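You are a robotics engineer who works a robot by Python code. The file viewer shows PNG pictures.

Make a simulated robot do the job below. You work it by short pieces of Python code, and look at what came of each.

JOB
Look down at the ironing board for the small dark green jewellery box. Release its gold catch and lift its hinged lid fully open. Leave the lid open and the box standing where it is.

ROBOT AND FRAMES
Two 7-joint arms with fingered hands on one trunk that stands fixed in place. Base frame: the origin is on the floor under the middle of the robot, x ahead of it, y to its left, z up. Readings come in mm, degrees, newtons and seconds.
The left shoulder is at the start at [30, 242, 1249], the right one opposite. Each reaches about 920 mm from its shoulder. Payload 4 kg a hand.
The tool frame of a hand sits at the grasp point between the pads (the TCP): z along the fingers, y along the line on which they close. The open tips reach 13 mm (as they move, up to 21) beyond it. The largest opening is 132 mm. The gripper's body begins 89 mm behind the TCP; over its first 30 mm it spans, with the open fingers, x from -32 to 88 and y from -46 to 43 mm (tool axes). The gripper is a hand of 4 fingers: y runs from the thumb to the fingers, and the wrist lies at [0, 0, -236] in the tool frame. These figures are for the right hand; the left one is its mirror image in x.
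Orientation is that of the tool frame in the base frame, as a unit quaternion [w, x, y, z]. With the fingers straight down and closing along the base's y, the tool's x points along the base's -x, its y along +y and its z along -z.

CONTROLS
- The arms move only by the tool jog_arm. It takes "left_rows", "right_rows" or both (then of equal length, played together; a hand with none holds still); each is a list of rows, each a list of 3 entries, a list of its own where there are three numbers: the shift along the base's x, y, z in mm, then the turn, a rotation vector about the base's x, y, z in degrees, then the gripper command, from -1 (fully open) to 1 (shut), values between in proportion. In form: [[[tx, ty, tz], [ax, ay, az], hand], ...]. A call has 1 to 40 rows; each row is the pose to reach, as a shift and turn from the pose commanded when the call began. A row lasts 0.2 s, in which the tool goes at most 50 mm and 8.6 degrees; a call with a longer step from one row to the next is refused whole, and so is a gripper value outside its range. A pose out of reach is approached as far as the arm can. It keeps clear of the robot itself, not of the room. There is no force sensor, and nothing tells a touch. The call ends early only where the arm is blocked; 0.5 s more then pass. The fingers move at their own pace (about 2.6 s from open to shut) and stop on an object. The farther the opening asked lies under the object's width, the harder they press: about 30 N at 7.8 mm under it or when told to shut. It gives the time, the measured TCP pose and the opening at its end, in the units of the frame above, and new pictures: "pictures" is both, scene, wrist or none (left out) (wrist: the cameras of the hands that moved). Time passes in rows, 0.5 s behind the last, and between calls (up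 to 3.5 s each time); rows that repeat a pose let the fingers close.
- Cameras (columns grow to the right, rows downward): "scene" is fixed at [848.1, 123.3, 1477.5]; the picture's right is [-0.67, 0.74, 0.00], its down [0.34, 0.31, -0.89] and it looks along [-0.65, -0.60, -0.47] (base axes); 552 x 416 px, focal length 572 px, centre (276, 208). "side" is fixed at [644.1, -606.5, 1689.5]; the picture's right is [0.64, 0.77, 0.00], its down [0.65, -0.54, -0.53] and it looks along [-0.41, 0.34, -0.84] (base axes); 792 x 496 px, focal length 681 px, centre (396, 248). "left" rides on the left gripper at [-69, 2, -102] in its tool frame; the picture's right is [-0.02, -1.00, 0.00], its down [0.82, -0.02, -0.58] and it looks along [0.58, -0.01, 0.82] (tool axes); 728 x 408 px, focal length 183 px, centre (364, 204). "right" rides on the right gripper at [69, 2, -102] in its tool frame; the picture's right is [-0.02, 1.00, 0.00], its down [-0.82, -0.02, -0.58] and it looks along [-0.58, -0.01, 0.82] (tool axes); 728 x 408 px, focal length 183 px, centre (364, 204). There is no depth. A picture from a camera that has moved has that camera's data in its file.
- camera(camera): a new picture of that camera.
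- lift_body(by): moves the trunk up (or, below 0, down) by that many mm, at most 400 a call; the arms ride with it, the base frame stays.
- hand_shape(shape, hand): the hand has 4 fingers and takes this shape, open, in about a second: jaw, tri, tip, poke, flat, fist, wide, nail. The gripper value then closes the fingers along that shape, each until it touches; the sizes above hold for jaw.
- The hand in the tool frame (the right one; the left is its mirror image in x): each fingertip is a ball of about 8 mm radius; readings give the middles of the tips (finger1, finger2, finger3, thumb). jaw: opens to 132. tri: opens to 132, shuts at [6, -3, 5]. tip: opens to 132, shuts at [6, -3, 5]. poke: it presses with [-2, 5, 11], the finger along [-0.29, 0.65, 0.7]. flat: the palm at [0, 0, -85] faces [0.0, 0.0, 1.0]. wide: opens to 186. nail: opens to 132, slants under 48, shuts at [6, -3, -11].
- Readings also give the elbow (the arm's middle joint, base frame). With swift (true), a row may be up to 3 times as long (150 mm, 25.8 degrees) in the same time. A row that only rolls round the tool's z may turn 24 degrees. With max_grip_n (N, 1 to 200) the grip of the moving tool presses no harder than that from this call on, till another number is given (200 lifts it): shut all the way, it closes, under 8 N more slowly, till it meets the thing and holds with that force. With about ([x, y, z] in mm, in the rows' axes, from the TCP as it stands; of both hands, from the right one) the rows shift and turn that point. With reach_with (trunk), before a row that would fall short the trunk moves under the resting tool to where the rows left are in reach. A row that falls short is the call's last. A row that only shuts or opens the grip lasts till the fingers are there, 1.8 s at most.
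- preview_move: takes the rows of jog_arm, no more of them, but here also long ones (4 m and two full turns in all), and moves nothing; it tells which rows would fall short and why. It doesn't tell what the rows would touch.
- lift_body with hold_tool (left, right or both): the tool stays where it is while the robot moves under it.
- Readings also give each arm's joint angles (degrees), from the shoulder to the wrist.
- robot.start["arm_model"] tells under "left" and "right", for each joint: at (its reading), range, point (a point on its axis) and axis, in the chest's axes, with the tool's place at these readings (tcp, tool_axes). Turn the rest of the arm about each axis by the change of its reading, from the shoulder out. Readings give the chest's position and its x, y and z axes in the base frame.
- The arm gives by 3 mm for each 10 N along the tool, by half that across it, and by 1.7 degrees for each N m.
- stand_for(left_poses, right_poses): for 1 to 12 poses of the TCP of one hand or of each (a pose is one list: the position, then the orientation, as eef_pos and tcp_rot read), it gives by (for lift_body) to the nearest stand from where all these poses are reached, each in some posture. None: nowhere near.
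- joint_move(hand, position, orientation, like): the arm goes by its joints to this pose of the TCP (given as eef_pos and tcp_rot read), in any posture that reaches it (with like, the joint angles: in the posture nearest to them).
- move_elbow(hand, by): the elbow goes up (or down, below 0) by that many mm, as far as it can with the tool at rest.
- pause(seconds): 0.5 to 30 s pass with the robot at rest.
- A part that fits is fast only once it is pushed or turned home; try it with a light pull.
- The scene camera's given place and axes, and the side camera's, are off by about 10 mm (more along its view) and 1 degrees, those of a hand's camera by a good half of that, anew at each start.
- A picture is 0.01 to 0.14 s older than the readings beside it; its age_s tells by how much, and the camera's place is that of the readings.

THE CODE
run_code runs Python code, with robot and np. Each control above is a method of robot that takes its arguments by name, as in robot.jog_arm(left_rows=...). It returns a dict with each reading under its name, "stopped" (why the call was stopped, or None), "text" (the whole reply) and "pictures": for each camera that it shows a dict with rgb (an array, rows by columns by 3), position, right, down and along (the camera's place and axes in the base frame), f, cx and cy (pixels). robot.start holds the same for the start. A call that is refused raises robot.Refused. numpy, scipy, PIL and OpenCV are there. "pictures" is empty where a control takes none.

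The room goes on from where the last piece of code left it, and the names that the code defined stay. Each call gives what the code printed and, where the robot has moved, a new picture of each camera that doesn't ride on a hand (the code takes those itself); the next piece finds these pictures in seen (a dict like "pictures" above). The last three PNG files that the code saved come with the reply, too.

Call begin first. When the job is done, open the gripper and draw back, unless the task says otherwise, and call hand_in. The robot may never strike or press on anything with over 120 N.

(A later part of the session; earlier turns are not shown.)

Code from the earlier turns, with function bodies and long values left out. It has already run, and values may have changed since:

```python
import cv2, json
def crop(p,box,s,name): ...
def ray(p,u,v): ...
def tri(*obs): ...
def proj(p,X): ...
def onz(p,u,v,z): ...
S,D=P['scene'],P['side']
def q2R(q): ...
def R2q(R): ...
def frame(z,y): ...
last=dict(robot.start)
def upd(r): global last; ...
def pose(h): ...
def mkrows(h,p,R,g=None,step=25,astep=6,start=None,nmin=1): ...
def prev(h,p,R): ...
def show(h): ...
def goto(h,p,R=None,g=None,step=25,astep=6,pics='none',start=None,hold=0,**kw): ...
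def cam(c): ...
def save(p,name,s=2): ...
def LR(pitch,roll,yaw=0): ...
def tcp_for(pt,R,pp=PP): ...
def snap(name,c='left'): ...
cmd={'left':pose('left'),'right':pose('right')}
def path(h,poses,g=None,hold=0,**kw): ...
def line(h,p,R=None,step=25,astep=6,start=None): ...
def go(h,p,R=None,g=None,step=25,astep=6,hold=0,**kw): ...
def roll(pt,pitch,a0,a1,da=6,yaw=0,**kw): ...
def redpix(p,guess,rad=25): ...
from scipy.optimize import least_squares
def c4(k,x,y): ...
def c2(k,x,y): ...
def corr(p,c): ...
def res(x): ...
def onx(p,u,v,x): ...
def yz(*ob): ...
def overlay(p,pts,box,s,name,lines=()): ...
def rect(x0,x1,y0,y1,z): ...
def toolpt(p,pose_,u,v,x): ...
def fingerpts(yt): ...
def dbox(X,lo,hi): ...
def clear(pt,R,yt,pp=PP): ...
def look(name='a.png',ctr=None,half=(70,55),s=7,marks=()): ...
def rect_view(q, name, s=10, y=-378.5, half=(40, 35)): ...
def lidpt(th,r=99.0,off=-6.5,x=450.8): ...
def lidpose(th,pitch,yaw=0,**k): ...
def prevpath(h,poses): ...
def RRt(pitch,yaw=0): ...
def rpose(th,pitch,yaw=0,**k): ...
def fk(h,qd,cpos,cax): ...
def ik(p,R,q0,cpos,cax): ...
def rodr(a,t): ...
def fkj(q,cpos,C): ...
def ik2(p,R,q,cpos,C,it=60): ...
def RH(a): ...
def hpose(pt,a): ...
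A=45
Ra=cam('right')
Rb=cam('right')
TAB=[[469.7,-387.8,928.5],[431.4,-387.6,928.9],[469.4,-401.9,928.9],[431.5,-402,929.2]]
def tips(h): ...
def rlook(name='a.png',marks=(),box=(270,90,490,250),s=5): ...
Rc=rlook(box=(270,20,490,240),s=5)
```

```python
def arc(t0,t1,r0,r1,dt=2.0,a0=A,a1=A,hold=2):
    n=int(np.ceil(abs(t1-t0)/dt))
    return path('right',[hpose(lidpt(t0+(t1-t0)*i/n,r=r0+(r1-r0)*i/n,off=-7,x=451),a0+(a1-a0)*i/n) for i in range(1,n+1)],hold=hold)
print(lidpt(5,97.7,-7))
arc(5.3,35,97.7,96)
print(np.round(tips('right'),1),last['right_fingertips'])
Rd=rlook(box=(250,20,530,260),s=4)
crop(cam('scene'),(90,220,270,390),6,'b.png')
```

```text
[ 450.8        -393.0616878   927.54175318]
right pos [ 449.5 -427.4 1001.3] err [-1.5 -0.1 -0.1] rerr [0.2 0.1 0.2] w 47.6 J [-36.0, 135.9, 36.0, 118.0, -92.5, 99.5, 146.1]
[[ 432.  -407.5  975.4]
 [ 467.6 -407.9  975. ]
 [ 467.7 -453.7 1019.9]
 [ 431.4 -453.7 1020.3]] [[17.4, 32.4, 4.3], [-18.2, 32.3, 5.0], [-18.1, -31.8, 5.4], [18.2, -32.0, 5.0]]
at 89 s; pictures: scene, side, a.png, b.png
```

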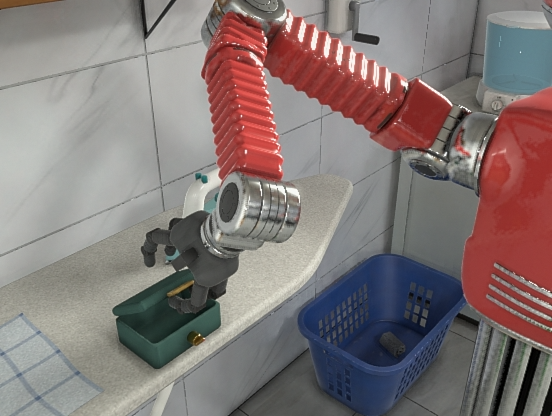

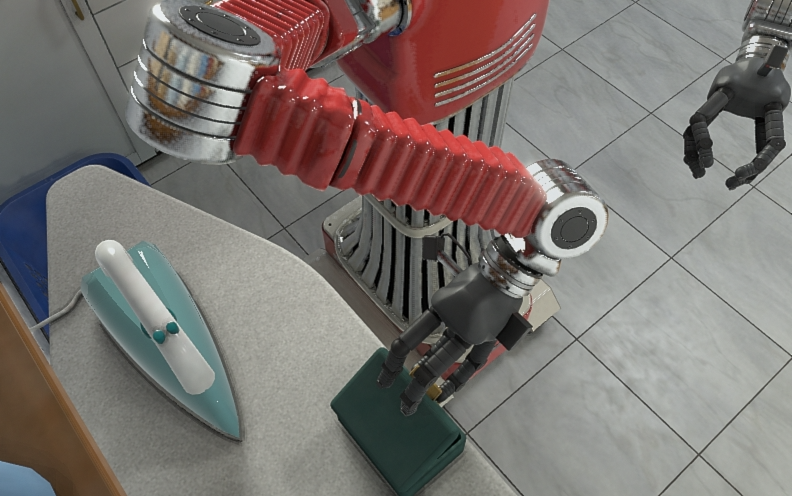

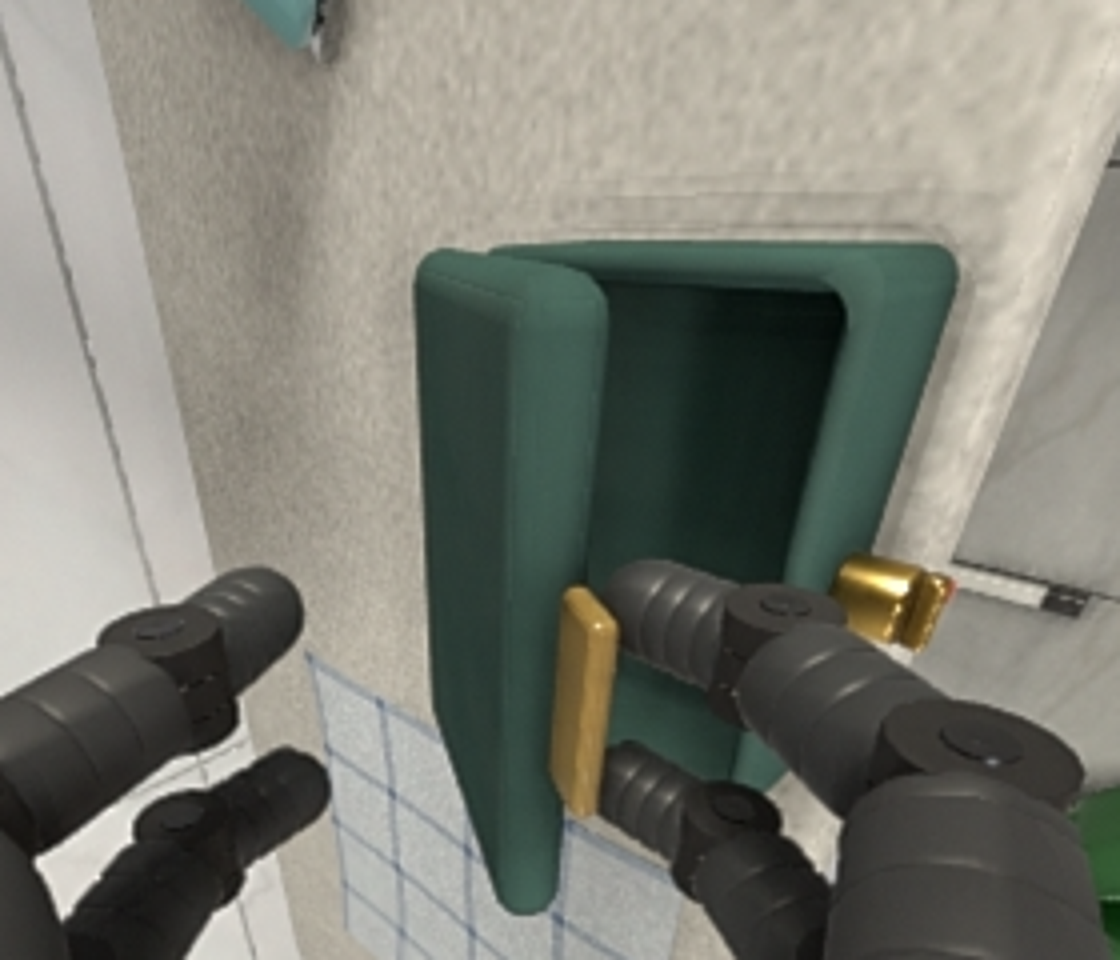

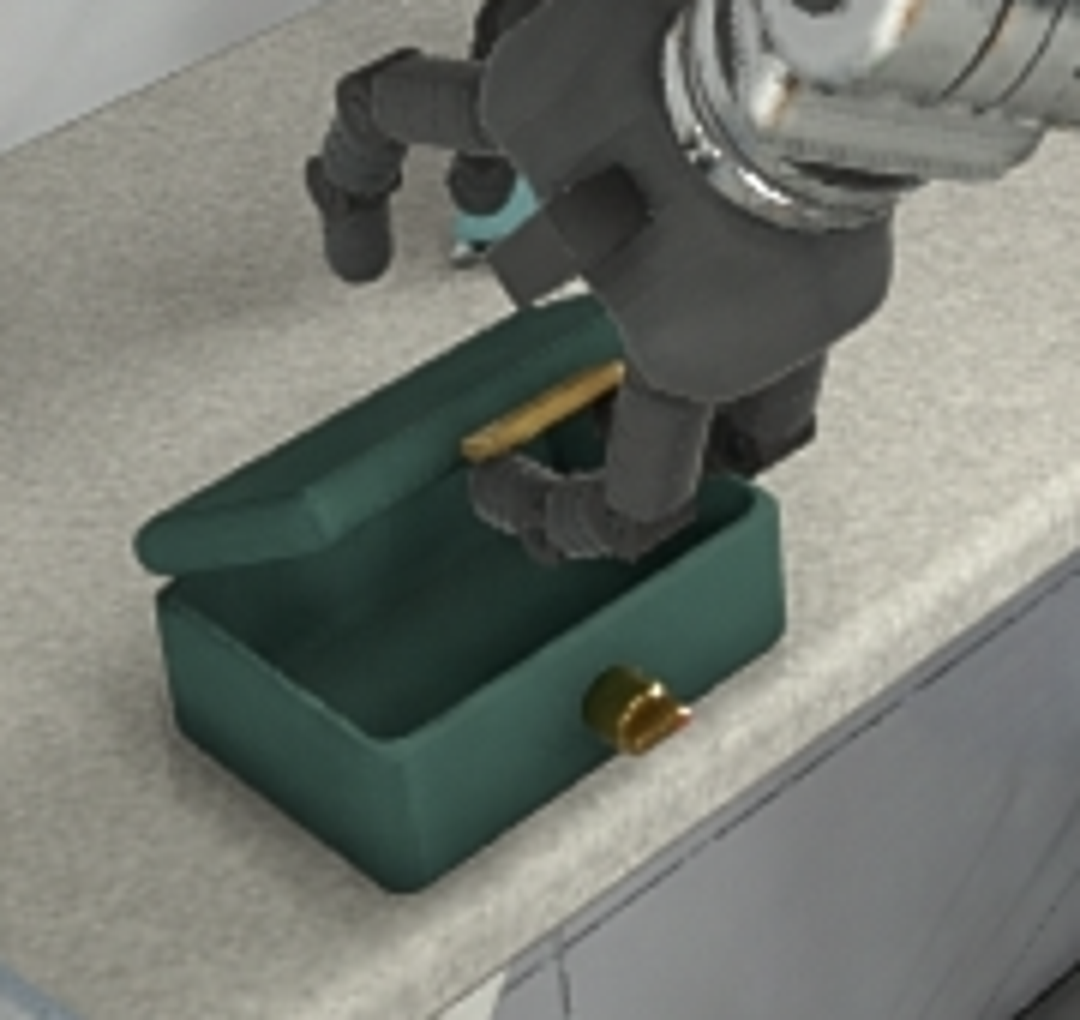

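```python
print('tab',onx(Rd,250+603/4,20+625/4,431.5),onx(Rd,250+577/4,20+592/4,431.5))
arc(35,70,96,95)
print(np.round(tips('right'),1),last['right_fingertips'],last['right_elbow'])
Re=rlook(box=(270,20,550,260),s=4)
crop(cam('scene'),(70,200,270,390),5,'b.png')
```

```text
tab [ 431.5 -409.2  989.1] [ 431.5 -419.   982.4]
right pos [ 448.9 -470.7 1040. ] err [-2.1  0.2  1.1] rerr [0.2 0.1 0.2] w 47.5 J [-29.1, 130.2, 33.7, 116.0, -94.8, 102.3, 136.6]
[[ 430.6 -452.4 1014.4]
 [ 467.  -451.2 1013.7]
 [ 467.1 -497.  1058.6]
 [ 430.8 -497.  1059. ]] [[18.2, 31.1, 5.2], [-18.2, 32.3, 5.0], [-18.1, -31.8, 5.4], [18.2, -32.0, 5.0]] [205.1, -504.0, 1311.3]
at 93 s; pictures: scene, side, a.png, b.png
```

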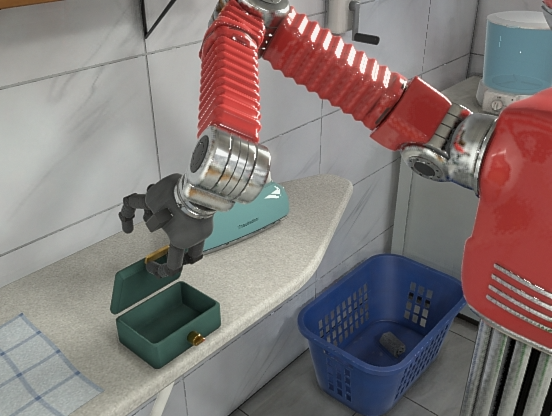

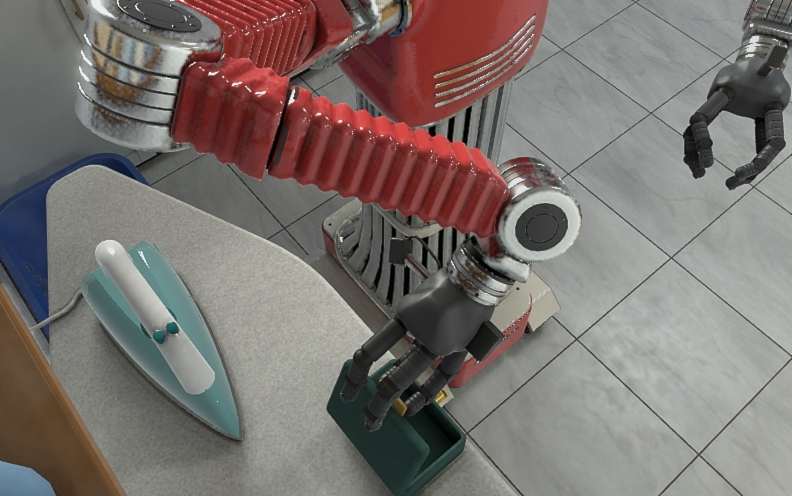

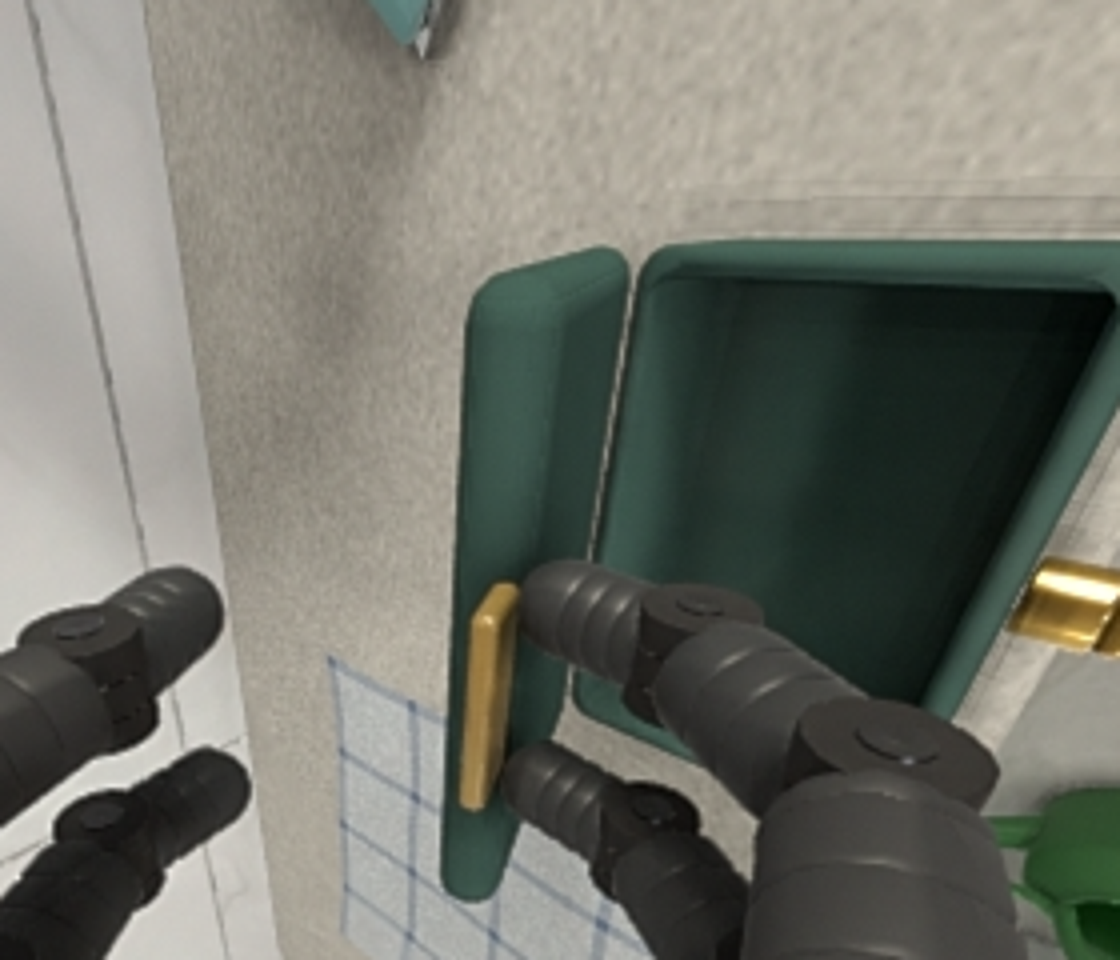

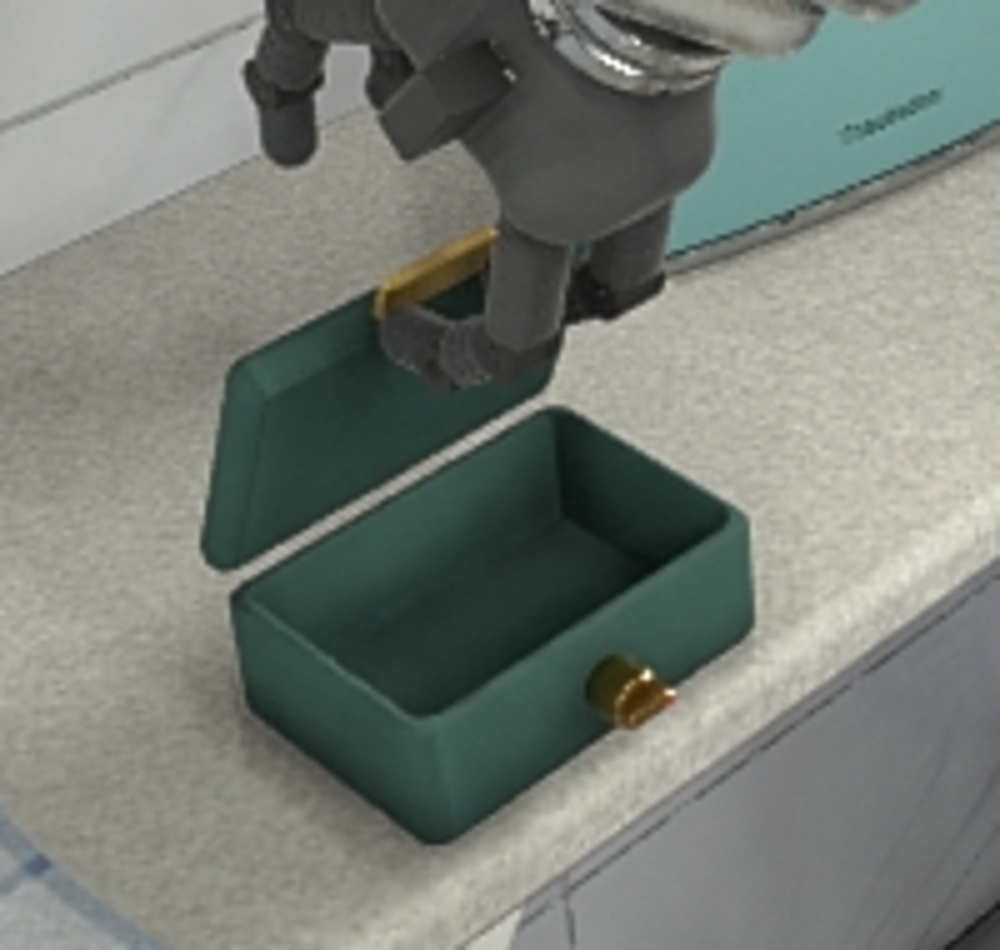

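```python
t0_=onx(Rc if False else Rb,290+520/7,110+385/7,431.5)
t1_=onx(Rd,250+603/4,20+625/4,431.5); t2_=onx(Re,270+487/4,20+622/4,431.5)
print(t0_,t1_,t2_, onx(Re,270+505/4,20+588/4,431.5))
Pm=np.array([t0_,t1_,t2_])[:,1:]
sol=np.linalg.solve(np.c_[2*Pm,np.ones(3)],(Pm**2).sum(1)); c=sol[:2]; print('hinge',c,np.linalg.norm(Pm-c,axis=1),np.degrees(np.arctan2(*(Pm-c).T[::-1])))
arc(70,92,95,96)
print(np.round(tips('right'),1),last['right_fingertips'],last['right_elbow'])
Rf=rlook(box=(270,20,550,260),s=4)
crop(cam('scene'),(70,200,270,390),5,'b.png')
```

```text
[ 431.5 -386.4  932.2] [ 431.5 -409.2  989.1] [ 431.5 -456.9 1030.7] [ 431.5 -462.2 1019.2]
hinge [-518.01057543  912.48126327] [133.07957072 133.07957072 133.07957072] [ 8.52103684 35.15121052 62.66429142]
right pos [ 449.2 -505.5 1048.7] err [-1.8  0.8  0.5] rerr [0.2 0.1 0.2] w 47.3 J [-24.0, 128.3, 27.9, 114.1, -96.7, 100.0, 131.1]
[[ 431.5 -487.2 1021.8]
 [ 467.3 -486.  1022.4]
 [ 467.4 -531.8 1067.3]
 [ 431.1 -531.8 1067.7]] [[17.6, 32.0, 6.1], [-18.2, 32.3, 5.0], [-18.1, -31.8, 5.4], [18.2, -32.0, 5.0]] [187.5, -511.0, 1314.3]
at 96 s; pictures: scene, side, a.png, b.png
```

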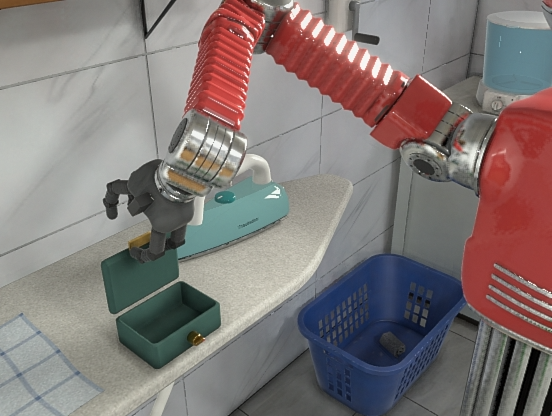

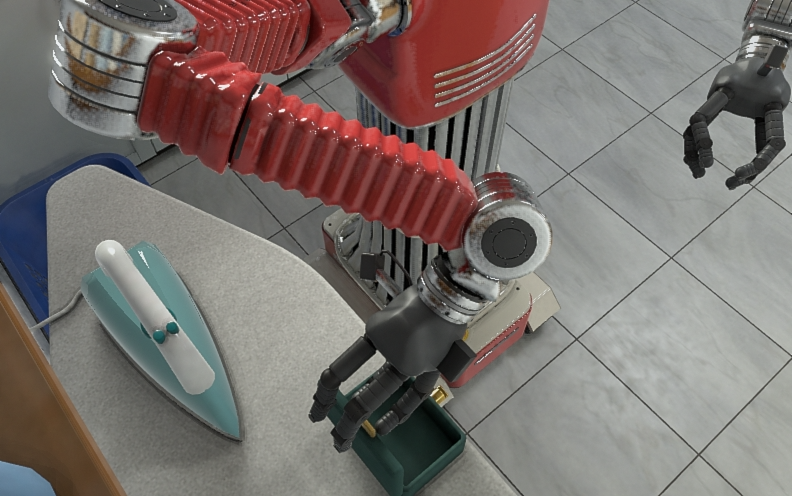

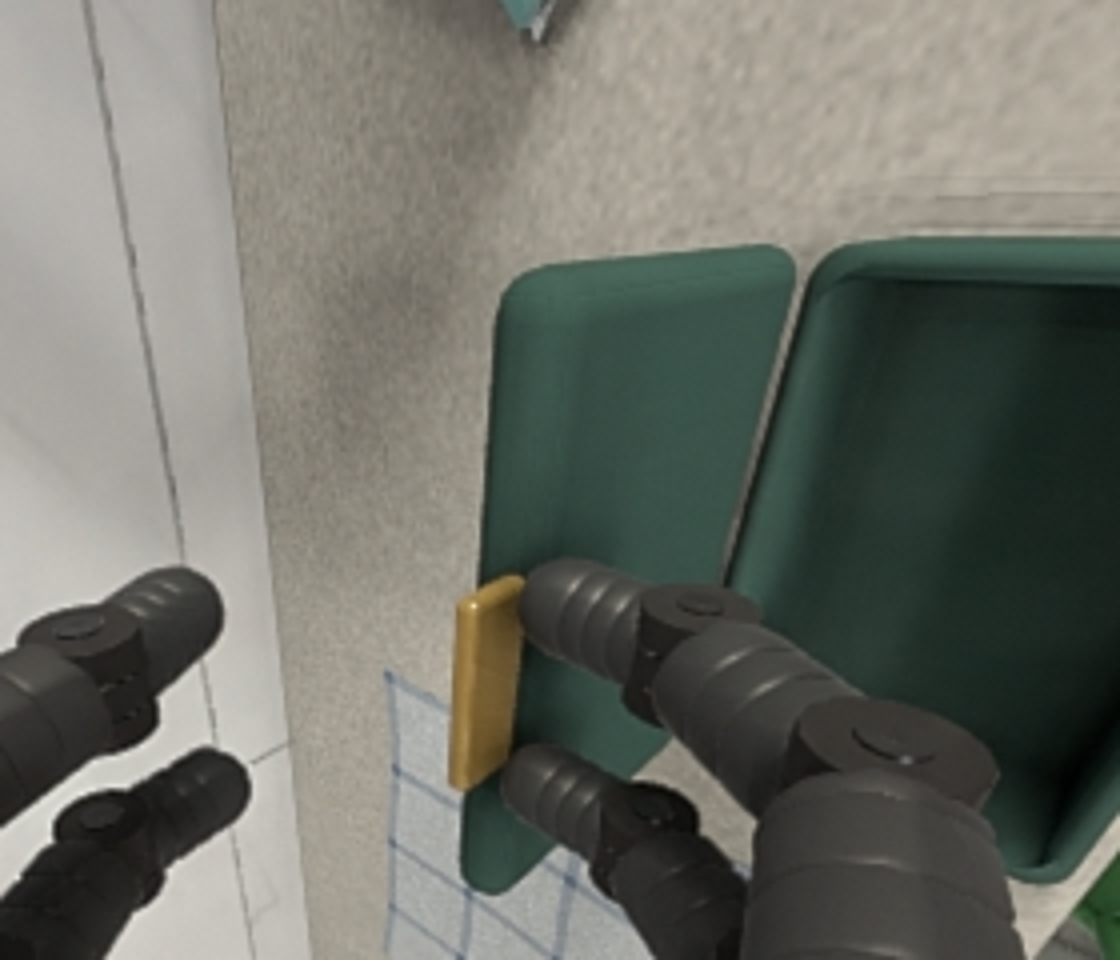

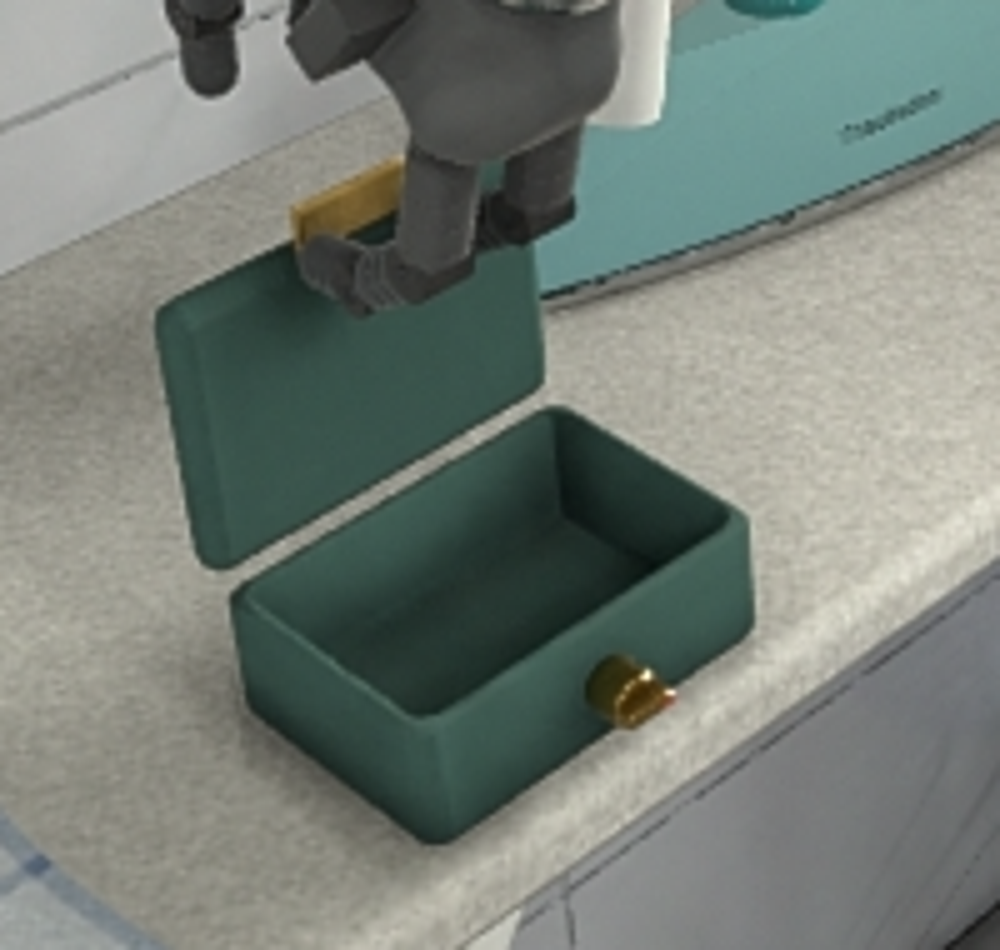

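```python
def gray(p): return cv2.cvtColor(np.asarray(p['rgb']),cv2.COLOR_RGB2GRAY).astype('f4')
Sref=cam('scene')
def shift(p,ref=Sref,box=(140,322,215,372)):
    a=gray(ref)[box[1]:box[3],box[0]:box[2]]; b=gray(p)[box[1]-8:box[3]+8,box[0]-8:box[2]+8]
    M=cv2.matchTemplate(b,a,cv2.TM_CCOEFF_NORMED); j,i=np.unravel_index(M.argmax(),M.shape)
    f=lambda l,c,r:0.5*(l-r)/(l-2*c+r)
    try: return np.array([i-8+f(*M[j,i-1:i+2]),j-8+f(*M[j-1:j+2,i])]).round(2)
    except Exception: return np.array([9.,9.])
def goldc(p,box=(360,150,410,230)):
    a=np.asarray(p['rgb']).astype(float)[box[1]:box[3],box[0]:box[2]]; m=(a[...,0]-a[...,2]>45)
    yy,xx=np.nonzero(m); return (round(xx.mean()+box[0],1),round(yy.mean()+box[1],1),len(xx)) if len(xx) else None
th=92; tiles=[]
for k in range(5):
    arc(th,th+2.5,97,97,dt=1.25,hold=1); th+=2.5
    s_=cam('scene'); rr=cam('right'); d=shift(s_)
    print(th,'base shift',d,'tab',goldc(rr,(340,150,410,230)),last['right_fingertips'][:2])
    if np.abs(d).max()>0.4: break
Rf=rlook(box=(270,20,550,260),s=4)
crop(cam('scene'),(70,200,270,390),5,'b.png')
```

```text
right pos [ 449.7 -510.7 1049.3] err [-1.3 -0.1  0. ] rerr [0.2 0.1 0.2] w 47.9 J [-23.6, 127.8, 27.4, 113.8, -97.2, 100.0, 130.4]
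94.5 base shift [-0. -0.] tab (np.float64(391.4), np.float64(189.8), 654) [[18.4, 32.2, 4.9], [-18.2, 32.3, 5.0]]
right pos [ 450.3 -514.5 1049.5] err [-0.7  0.3  0.3] rerr [0.2 0.1 0.2] w 48.0 J [-23.3, 127.4, 27.0, 113.6, -97.6, 99.9, 129.9]
97.0 base shift [-0. -0.] tab (np.float64(391.3), np.float64(189.5), 720) [[18.4, 32.2, 4.9], [-18.2, 32.3, 5.0]]
right pos [ 450.3 -517.6 1048.9] err [-0.7  1.5  0.1] rerr [0.2 0.  0.4] w 47.9 J [-23.1, 127.0, 26.7, 113.4, -98.0, 99.7, 129.2]
99.5 base shift [ 0.11 -0.76] tab (np.float64(391.4), np.float64(189.2), 704) [[18.4, 32.2, 4.9], [-18.2, 32.3, 5.0]]
at 98 s; pictures: scene, side, a.png, b.png
```

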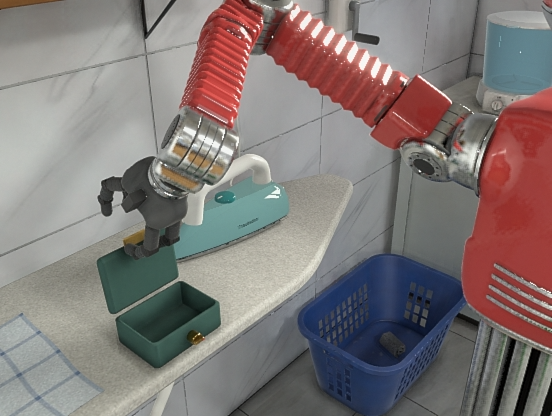

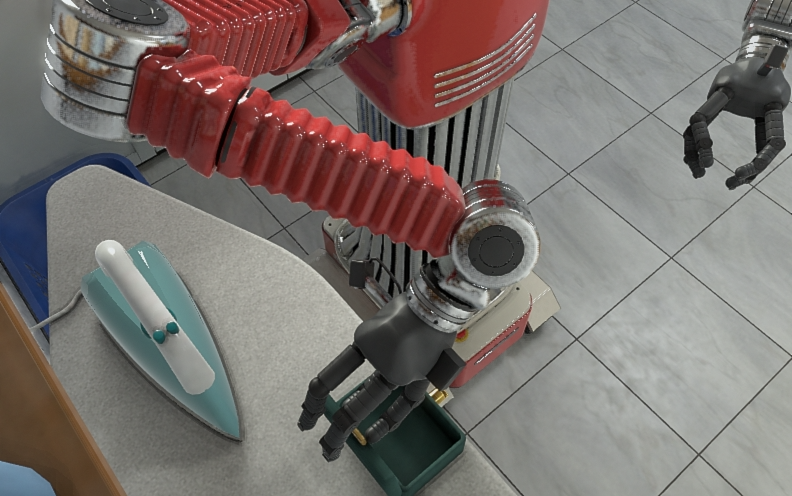

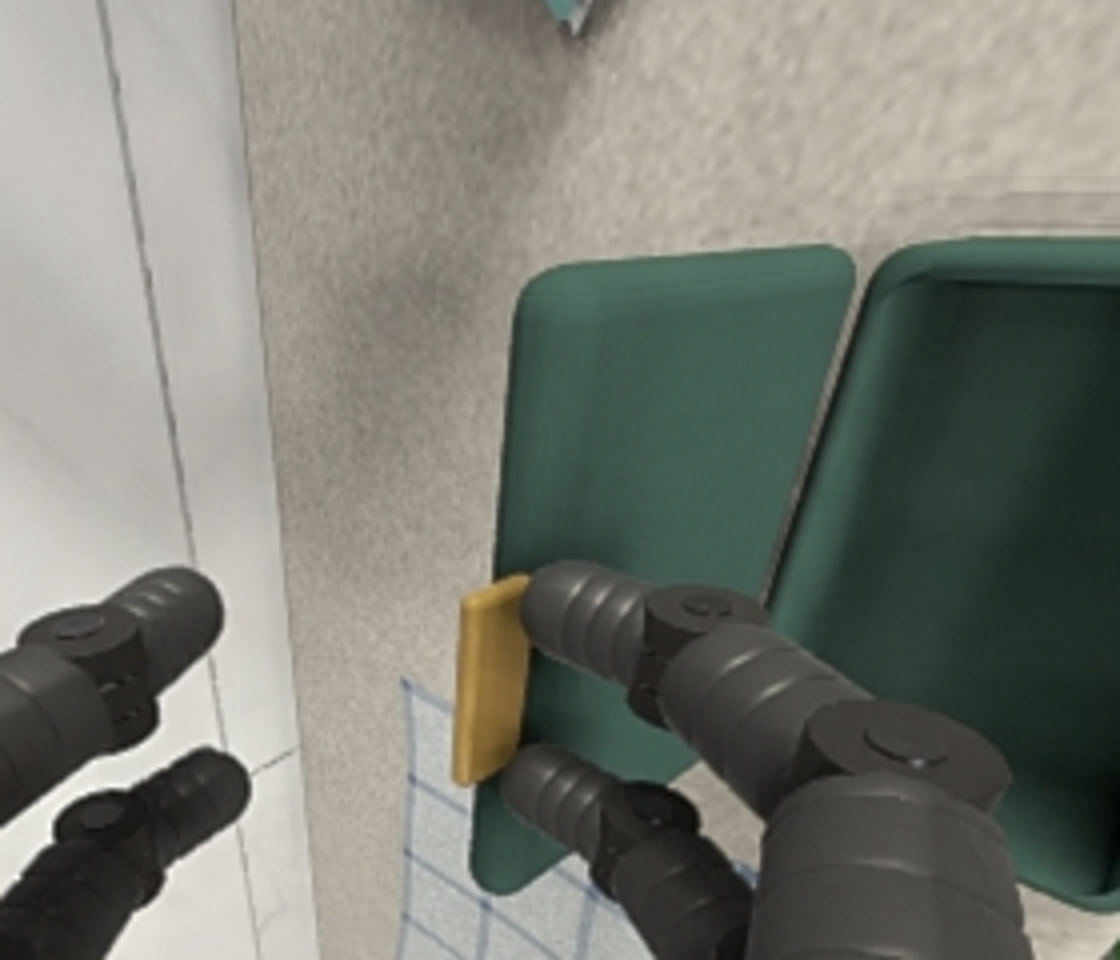

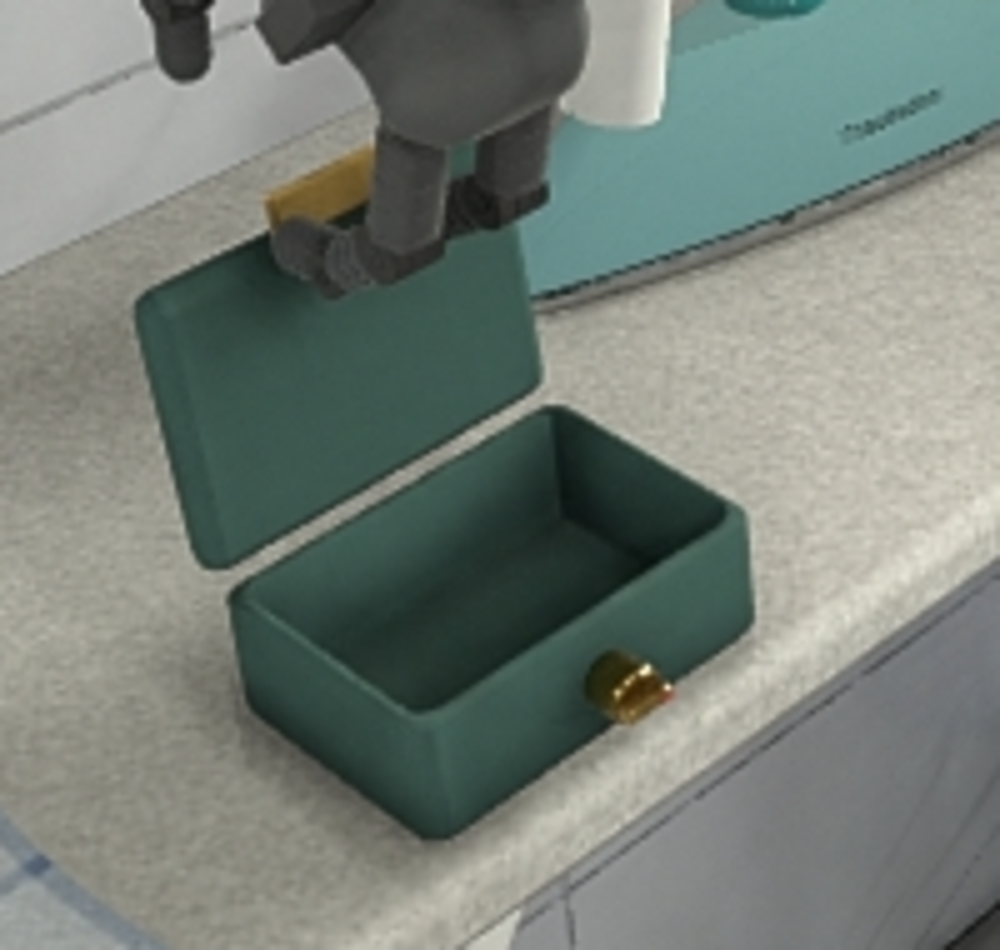

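```python
arc(99.5,88,97,97,dt=1.5,hold=2)
S1=cam('scene'); print('base shift',shift(S1))
Rg=rlook(box=(250,20,550,260),s=4)
crop(S1,(70,200,270,390),5,'b.png')
```

```text
right pos [ 449.2 -498.8 1049.4] err [-1.8  0.8  0.7] rerr [-0.   0.1  0.2] w 47.6 J [-24.2, 129.1, 28.1, 114.5, -95.9, 100.0, 132.0]
base shift [ 0.   -0.01]
at 100 s; pictures: scene, side, a.png, b.png
```

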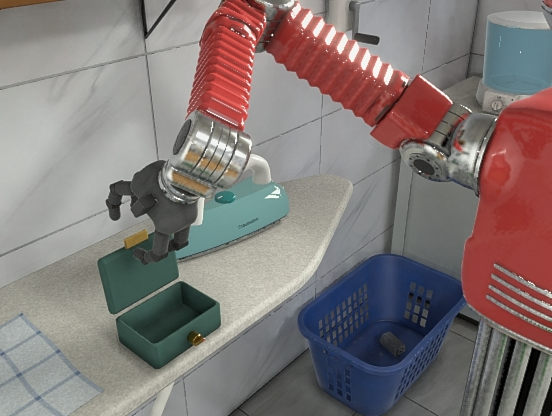

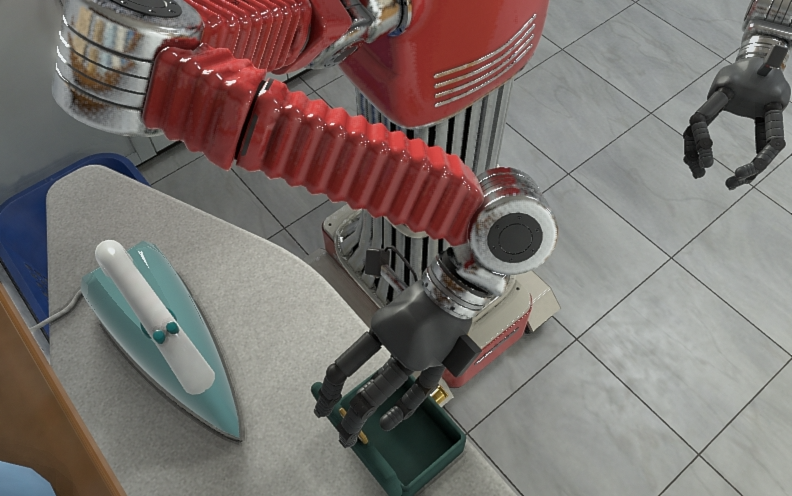

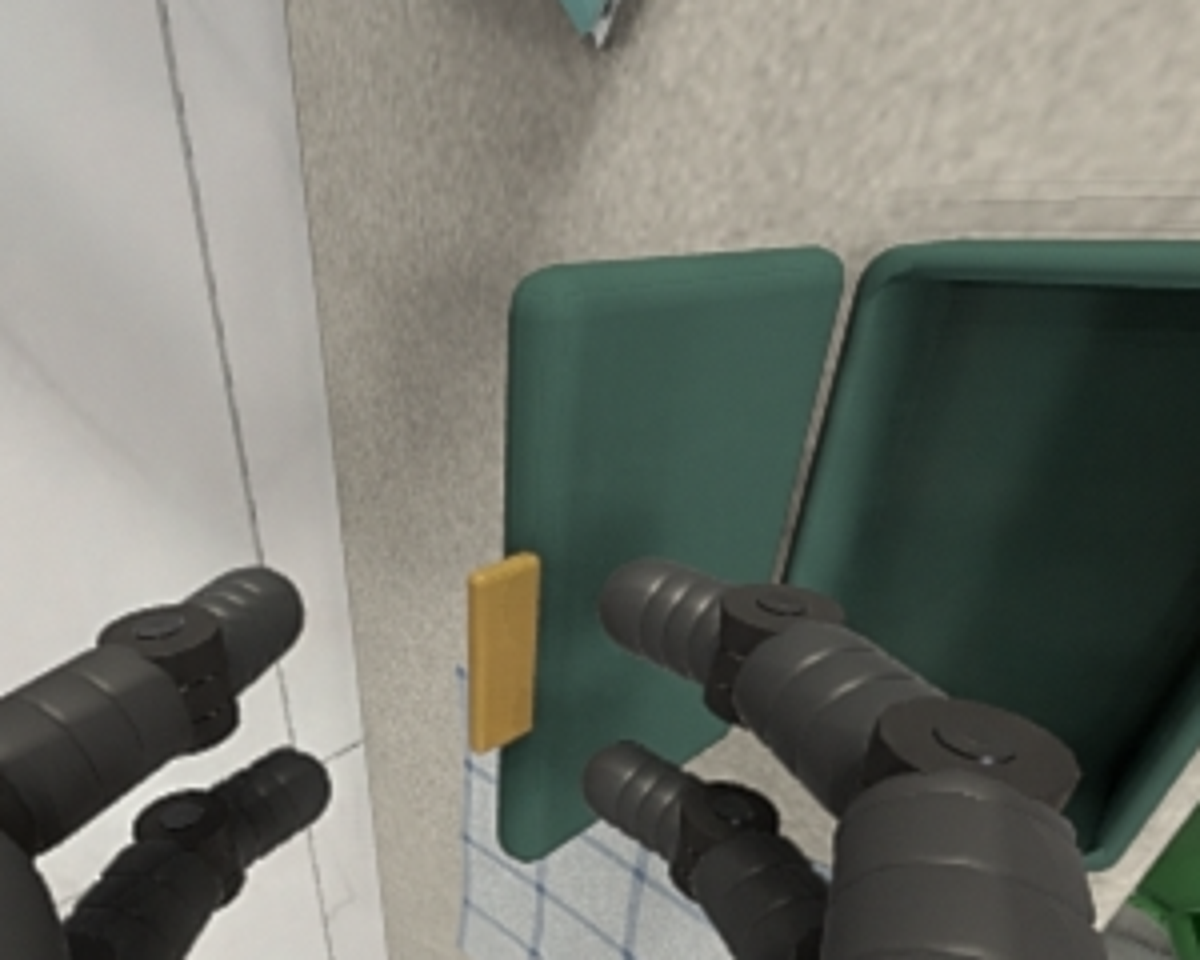

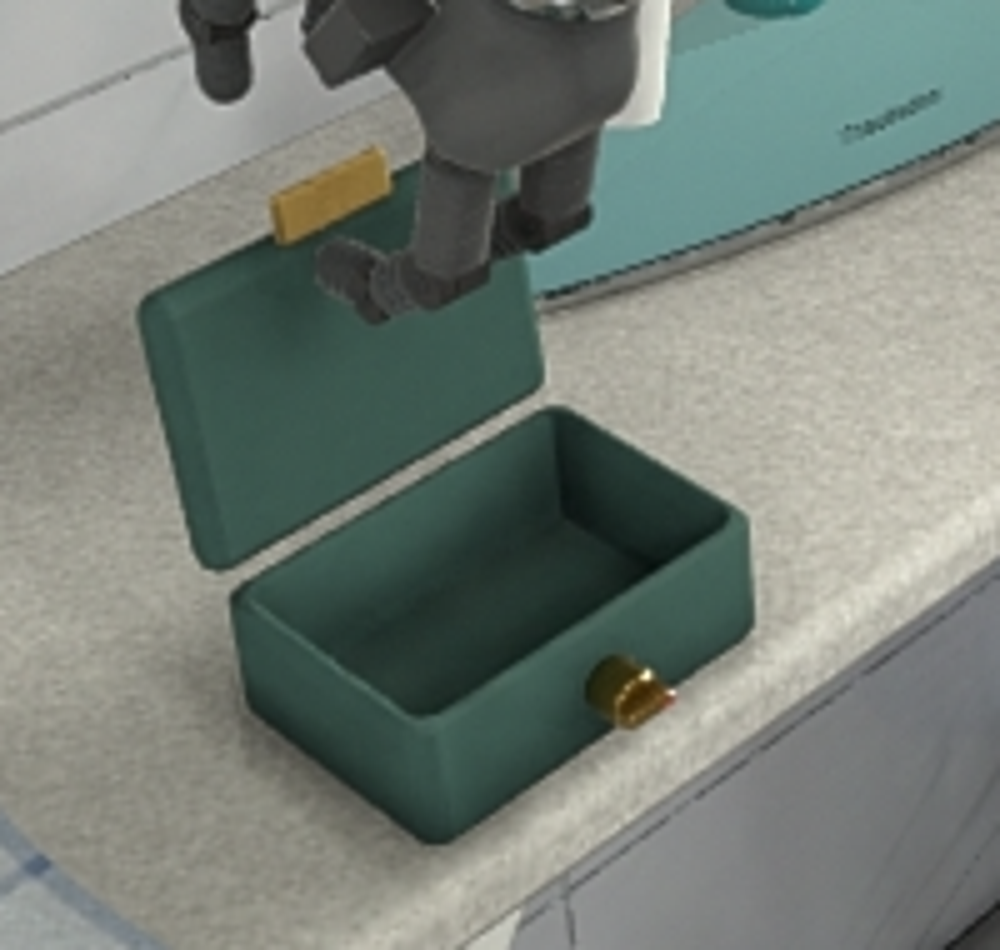

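```python
known=[([431.4,-387.6,928.9],(100+741/7,260+412/7)),([469.7,-387.8,928.5],(100+595/7,260+510/7)),([450.6,-378.9,909.2],(100+704/7,260+555/7)),([247.5,-587.7,1017.7],(201,177)),([581.1,-427.1,879],(103,389)),([578.9,-667.9,878],(22,313))]
s=least_squares(lambda c:np.concatenate([c[:3]/12,c[3:]/1.0]+[(proj(corr(S,c),X)-uv)/0.7 for X,uv in known]),np.zeros(6)); CS=s.x; print(CS.round(1),s.fun.round(1))
qs=corr(S1,CS)
a=onx(qs,70+226/5,200+560/5,507); b=onx(qs,70+174/5,200+318/5,507); print(a,b,np.degrees(np.arctan2(b[2]-a[2],b[1]-a[1])))
a=onx(qs,70+194/5,200+545/5,512); b=onx(qs,70+139/5,200+315/5,512); print(a,b,np.degrees(np.arctan2(b[2]-a[2],b[1]-a[1])))
R=LR(25,0)
go('left',[465,-150,940],R,g=0.55,step=30)
go('left',tcp_for([451,-362,903.3],R),R,step=20,hold=2)
q=look(ctr=[450.5,-420,935],half=(130,110),s=4,marks=[[450.5,-378,903.5]])
```

```text
[ 7.8 -5.  19.5 -2.1  0.   1. ] [ 0.7 -0.4  1.6 -2.1  0.   1.  -1.4 -0.7 -1.1 -0.6 -0.9 -1.   2.5  1.4
  3.1  1.3 -1.9 -0.2]
[ 507.  -499.2  927.3] [ 507.  -501.4 1012.8] 91.47395213159672
[ 512.  -506.8  931.9] [ 512.  -511.2 1012. ] 93.14417378263225
left pos [ 462.3 -151.2  940.7] err [-2.7 -1.2  0.7] rerr [ 0.1 -0.3  0.2] w 28.7 J [76.9, 26.7, -80.6, 106.0, -84.8, 32.6, -114.3]
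left pos [ 450.5 -352.4  889.6] err [-0.5 -1.6  0.9] rerr [ 0.1 -0.4  0.3] w 28.8 J [74.9, -4.8, -86.8, 77.8, -95.7, 26.4, -108.2]
at 105 s; pictures: scene, side, a.png
```

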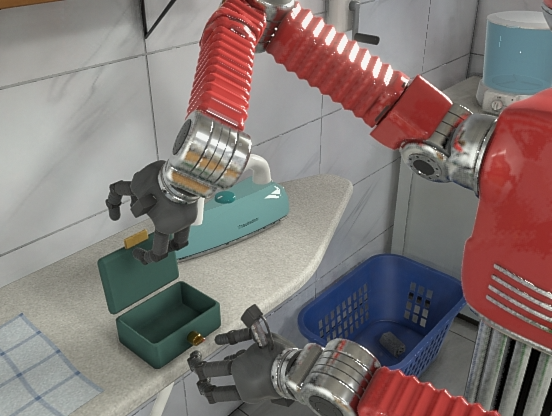

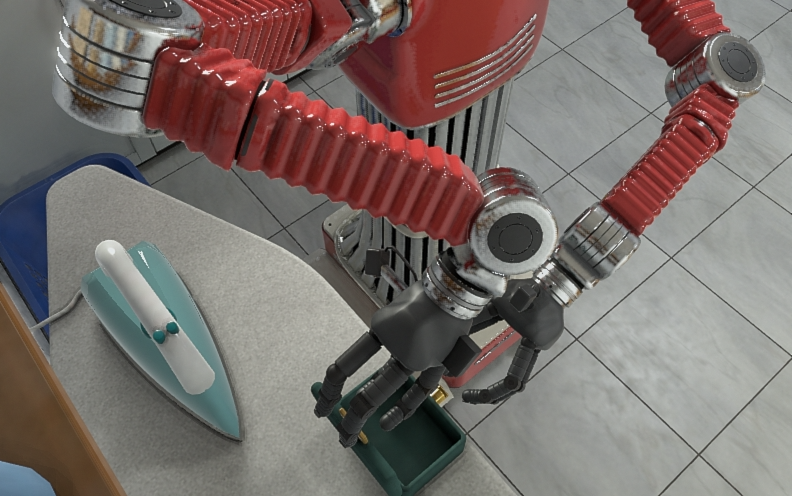

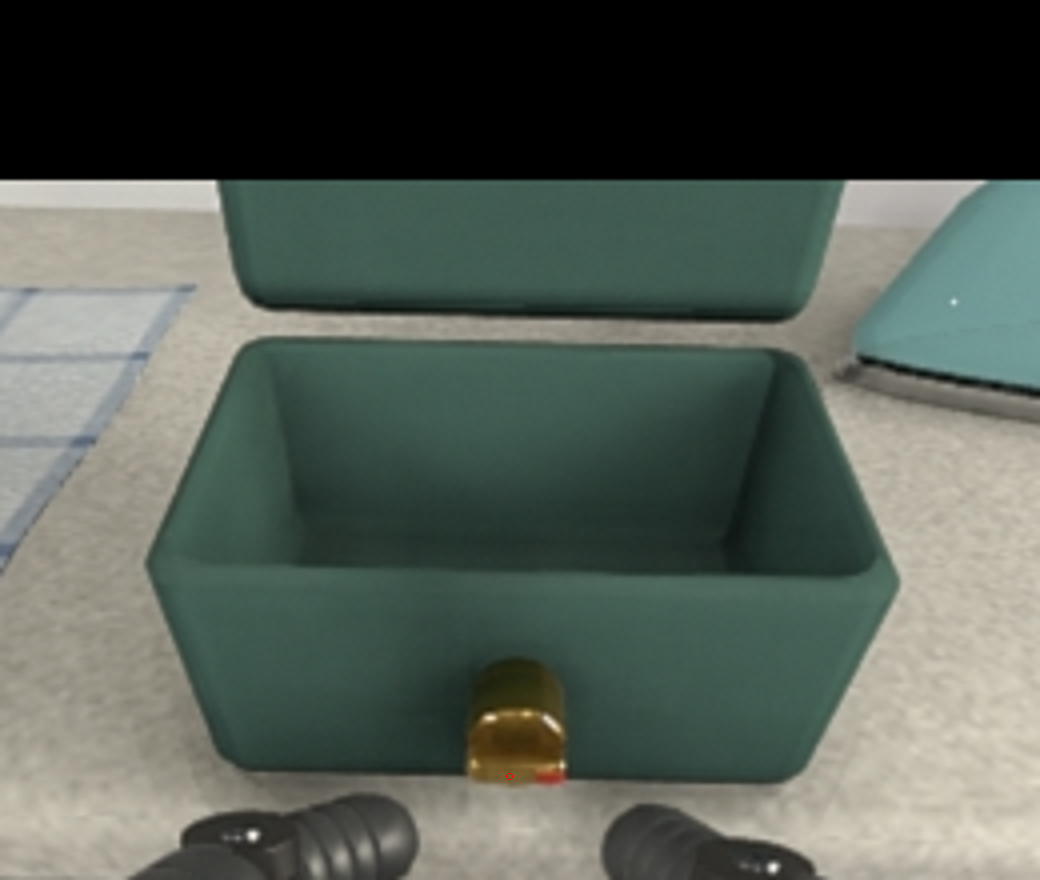

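```python
K=np.array([450.4,-388.3,903.0])
go('left',tcp_for(K,R),R,step=5,hold=2)
path('left',[cmd['left']],g=1.0,hold=5,max_grip_n=10)
print(last['left_fingertips'])
def tabs(p):
    a=np.asarray(p['rgb']).astype(float)[220:262,105:160]; w=np.clip((a[...,0]-a[...,2])-35,0,30)
    yy,xx=np.nonzero(w>10); 
    return xx.min()+105
def lidshift(p,ref): return shift(p,ref,box=(92,250,120,285))
def baseshift(p,ref): return shift(p,ref,box=(112,318,172,372))
S2=cam('scene'); print('after pinch',baseshift(S2,S1),lidshift(S2,S1))
arc(88,97,97,97,dt=1.5,hold=1); th=97
s_=cam('scene'); print(th,baseshift(s_,S1),lidshift(s_,S1),last['right_fingertips'][:2])
for k in range(2):
    arc(th,th+2,97,97,dt=1,hold=2); th+=2
    s_=cam('scene'); print(th,'base',baseshift(s_,S1),'lid',lidshift(s_,S1),last['right_fingertips'][:2],last['left_fingertips'])
crop(s_,(70,200,270,390),5,'b.png')
arc(th,90,97,97,dt=1.5,hold=2)
s_=cam('scene'); print('released: base',baseshift(s_,S1),'lid',lidshift(s_,S1))
crop(s_,(70,200,270,390),5,'a.png')
```

```text
left pos [ 450.1 -377.9  889.6] err [-0.3 -0.8  1.2] rerr [ 0.1 -0.4  0.3] w 28.8 J [74.6, -9.3, -86.5, 72.4, -94.5, 26.5, -110.2]
left pos [ 450.4 -378.1  889.6] err [ 0.  -1.   1.2] rerr [ 0.1 -0.4  0.3] w 8.0 J [74.6, -9.4, -86.5, 72.3, -94.5, 26.5, -110.1]
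[[-18.8, 15.2, 4.8], [17.9, 4.7, 5.3], [17.9, -5.6, 4.4], [-18.9, -13.9, 5.4]]
after pinch [0.08 0.1 ] [0.   0.03]
right pos [ 450.7 -515.9 1050.7] err [-0.3 -1.1  1.5] rerr [ 0.1 -0.   0.3] w 47.6 J [-22.9, 127.5, 26.7, 113.5, -97.4, 99.7, 129.7]
97 [0.13 0.09] [0.09 0.1 ] [[18.1, 31.9, 5.1], [-18.2, 32.3, 5.0]]
right pos [ 449.8 -517.2 1050.2] err [-1.2  1.   1.3] rerr [ 0.2 -0.   0.3] w 48.1 J [-22.7, 127.3, 26.5, 113.3, -97.6, 99.6, 129.2]
99 base [ 0.12 -0.05] lid [-0.21 -0.14] [[18.3, 31.5, 5.4], [-18.2, 32.3, 5.0]] [[-18.8, 15.2, 4.8], [17.9, 4.7, 5.3], [17.9, -5.6, 4.4], [-18.9, -13.9, 5.4]]
right pos [ 452.1 -519.7 1050.8] err [1.1 1.9 2.2] rerr [ 0.3 -0.1  0.3] w 48.1 J [-22.5, 126.9, 26.2, 113.2, -97.8, 99.4, 128.8]
101 base [-0.23 -0.7 ] lid [-0.82 -0.61] [[18.3, 31.5, 5.4], [-18.2, 32.3, 5.0]] [[-18.8, 15.2, 4.8], [17.9, 4.7, 5.3], [17.9, -5.6, 4.4], [-18.9, -13.9, 5.4]]
right pos [ 449.9 -502.7 1051.2] err [-1.1  0.3  2.2] rerr [0.1 0.1 0.2] w 47.2 J [-23.6, 129.0, 27.5, 114.2, -96.0, 99.7, 131.4]
released: base [0.2  0.06] lid [0.09 0.08]
at 114 s; pictures: scene, side, b.png, a.png
```

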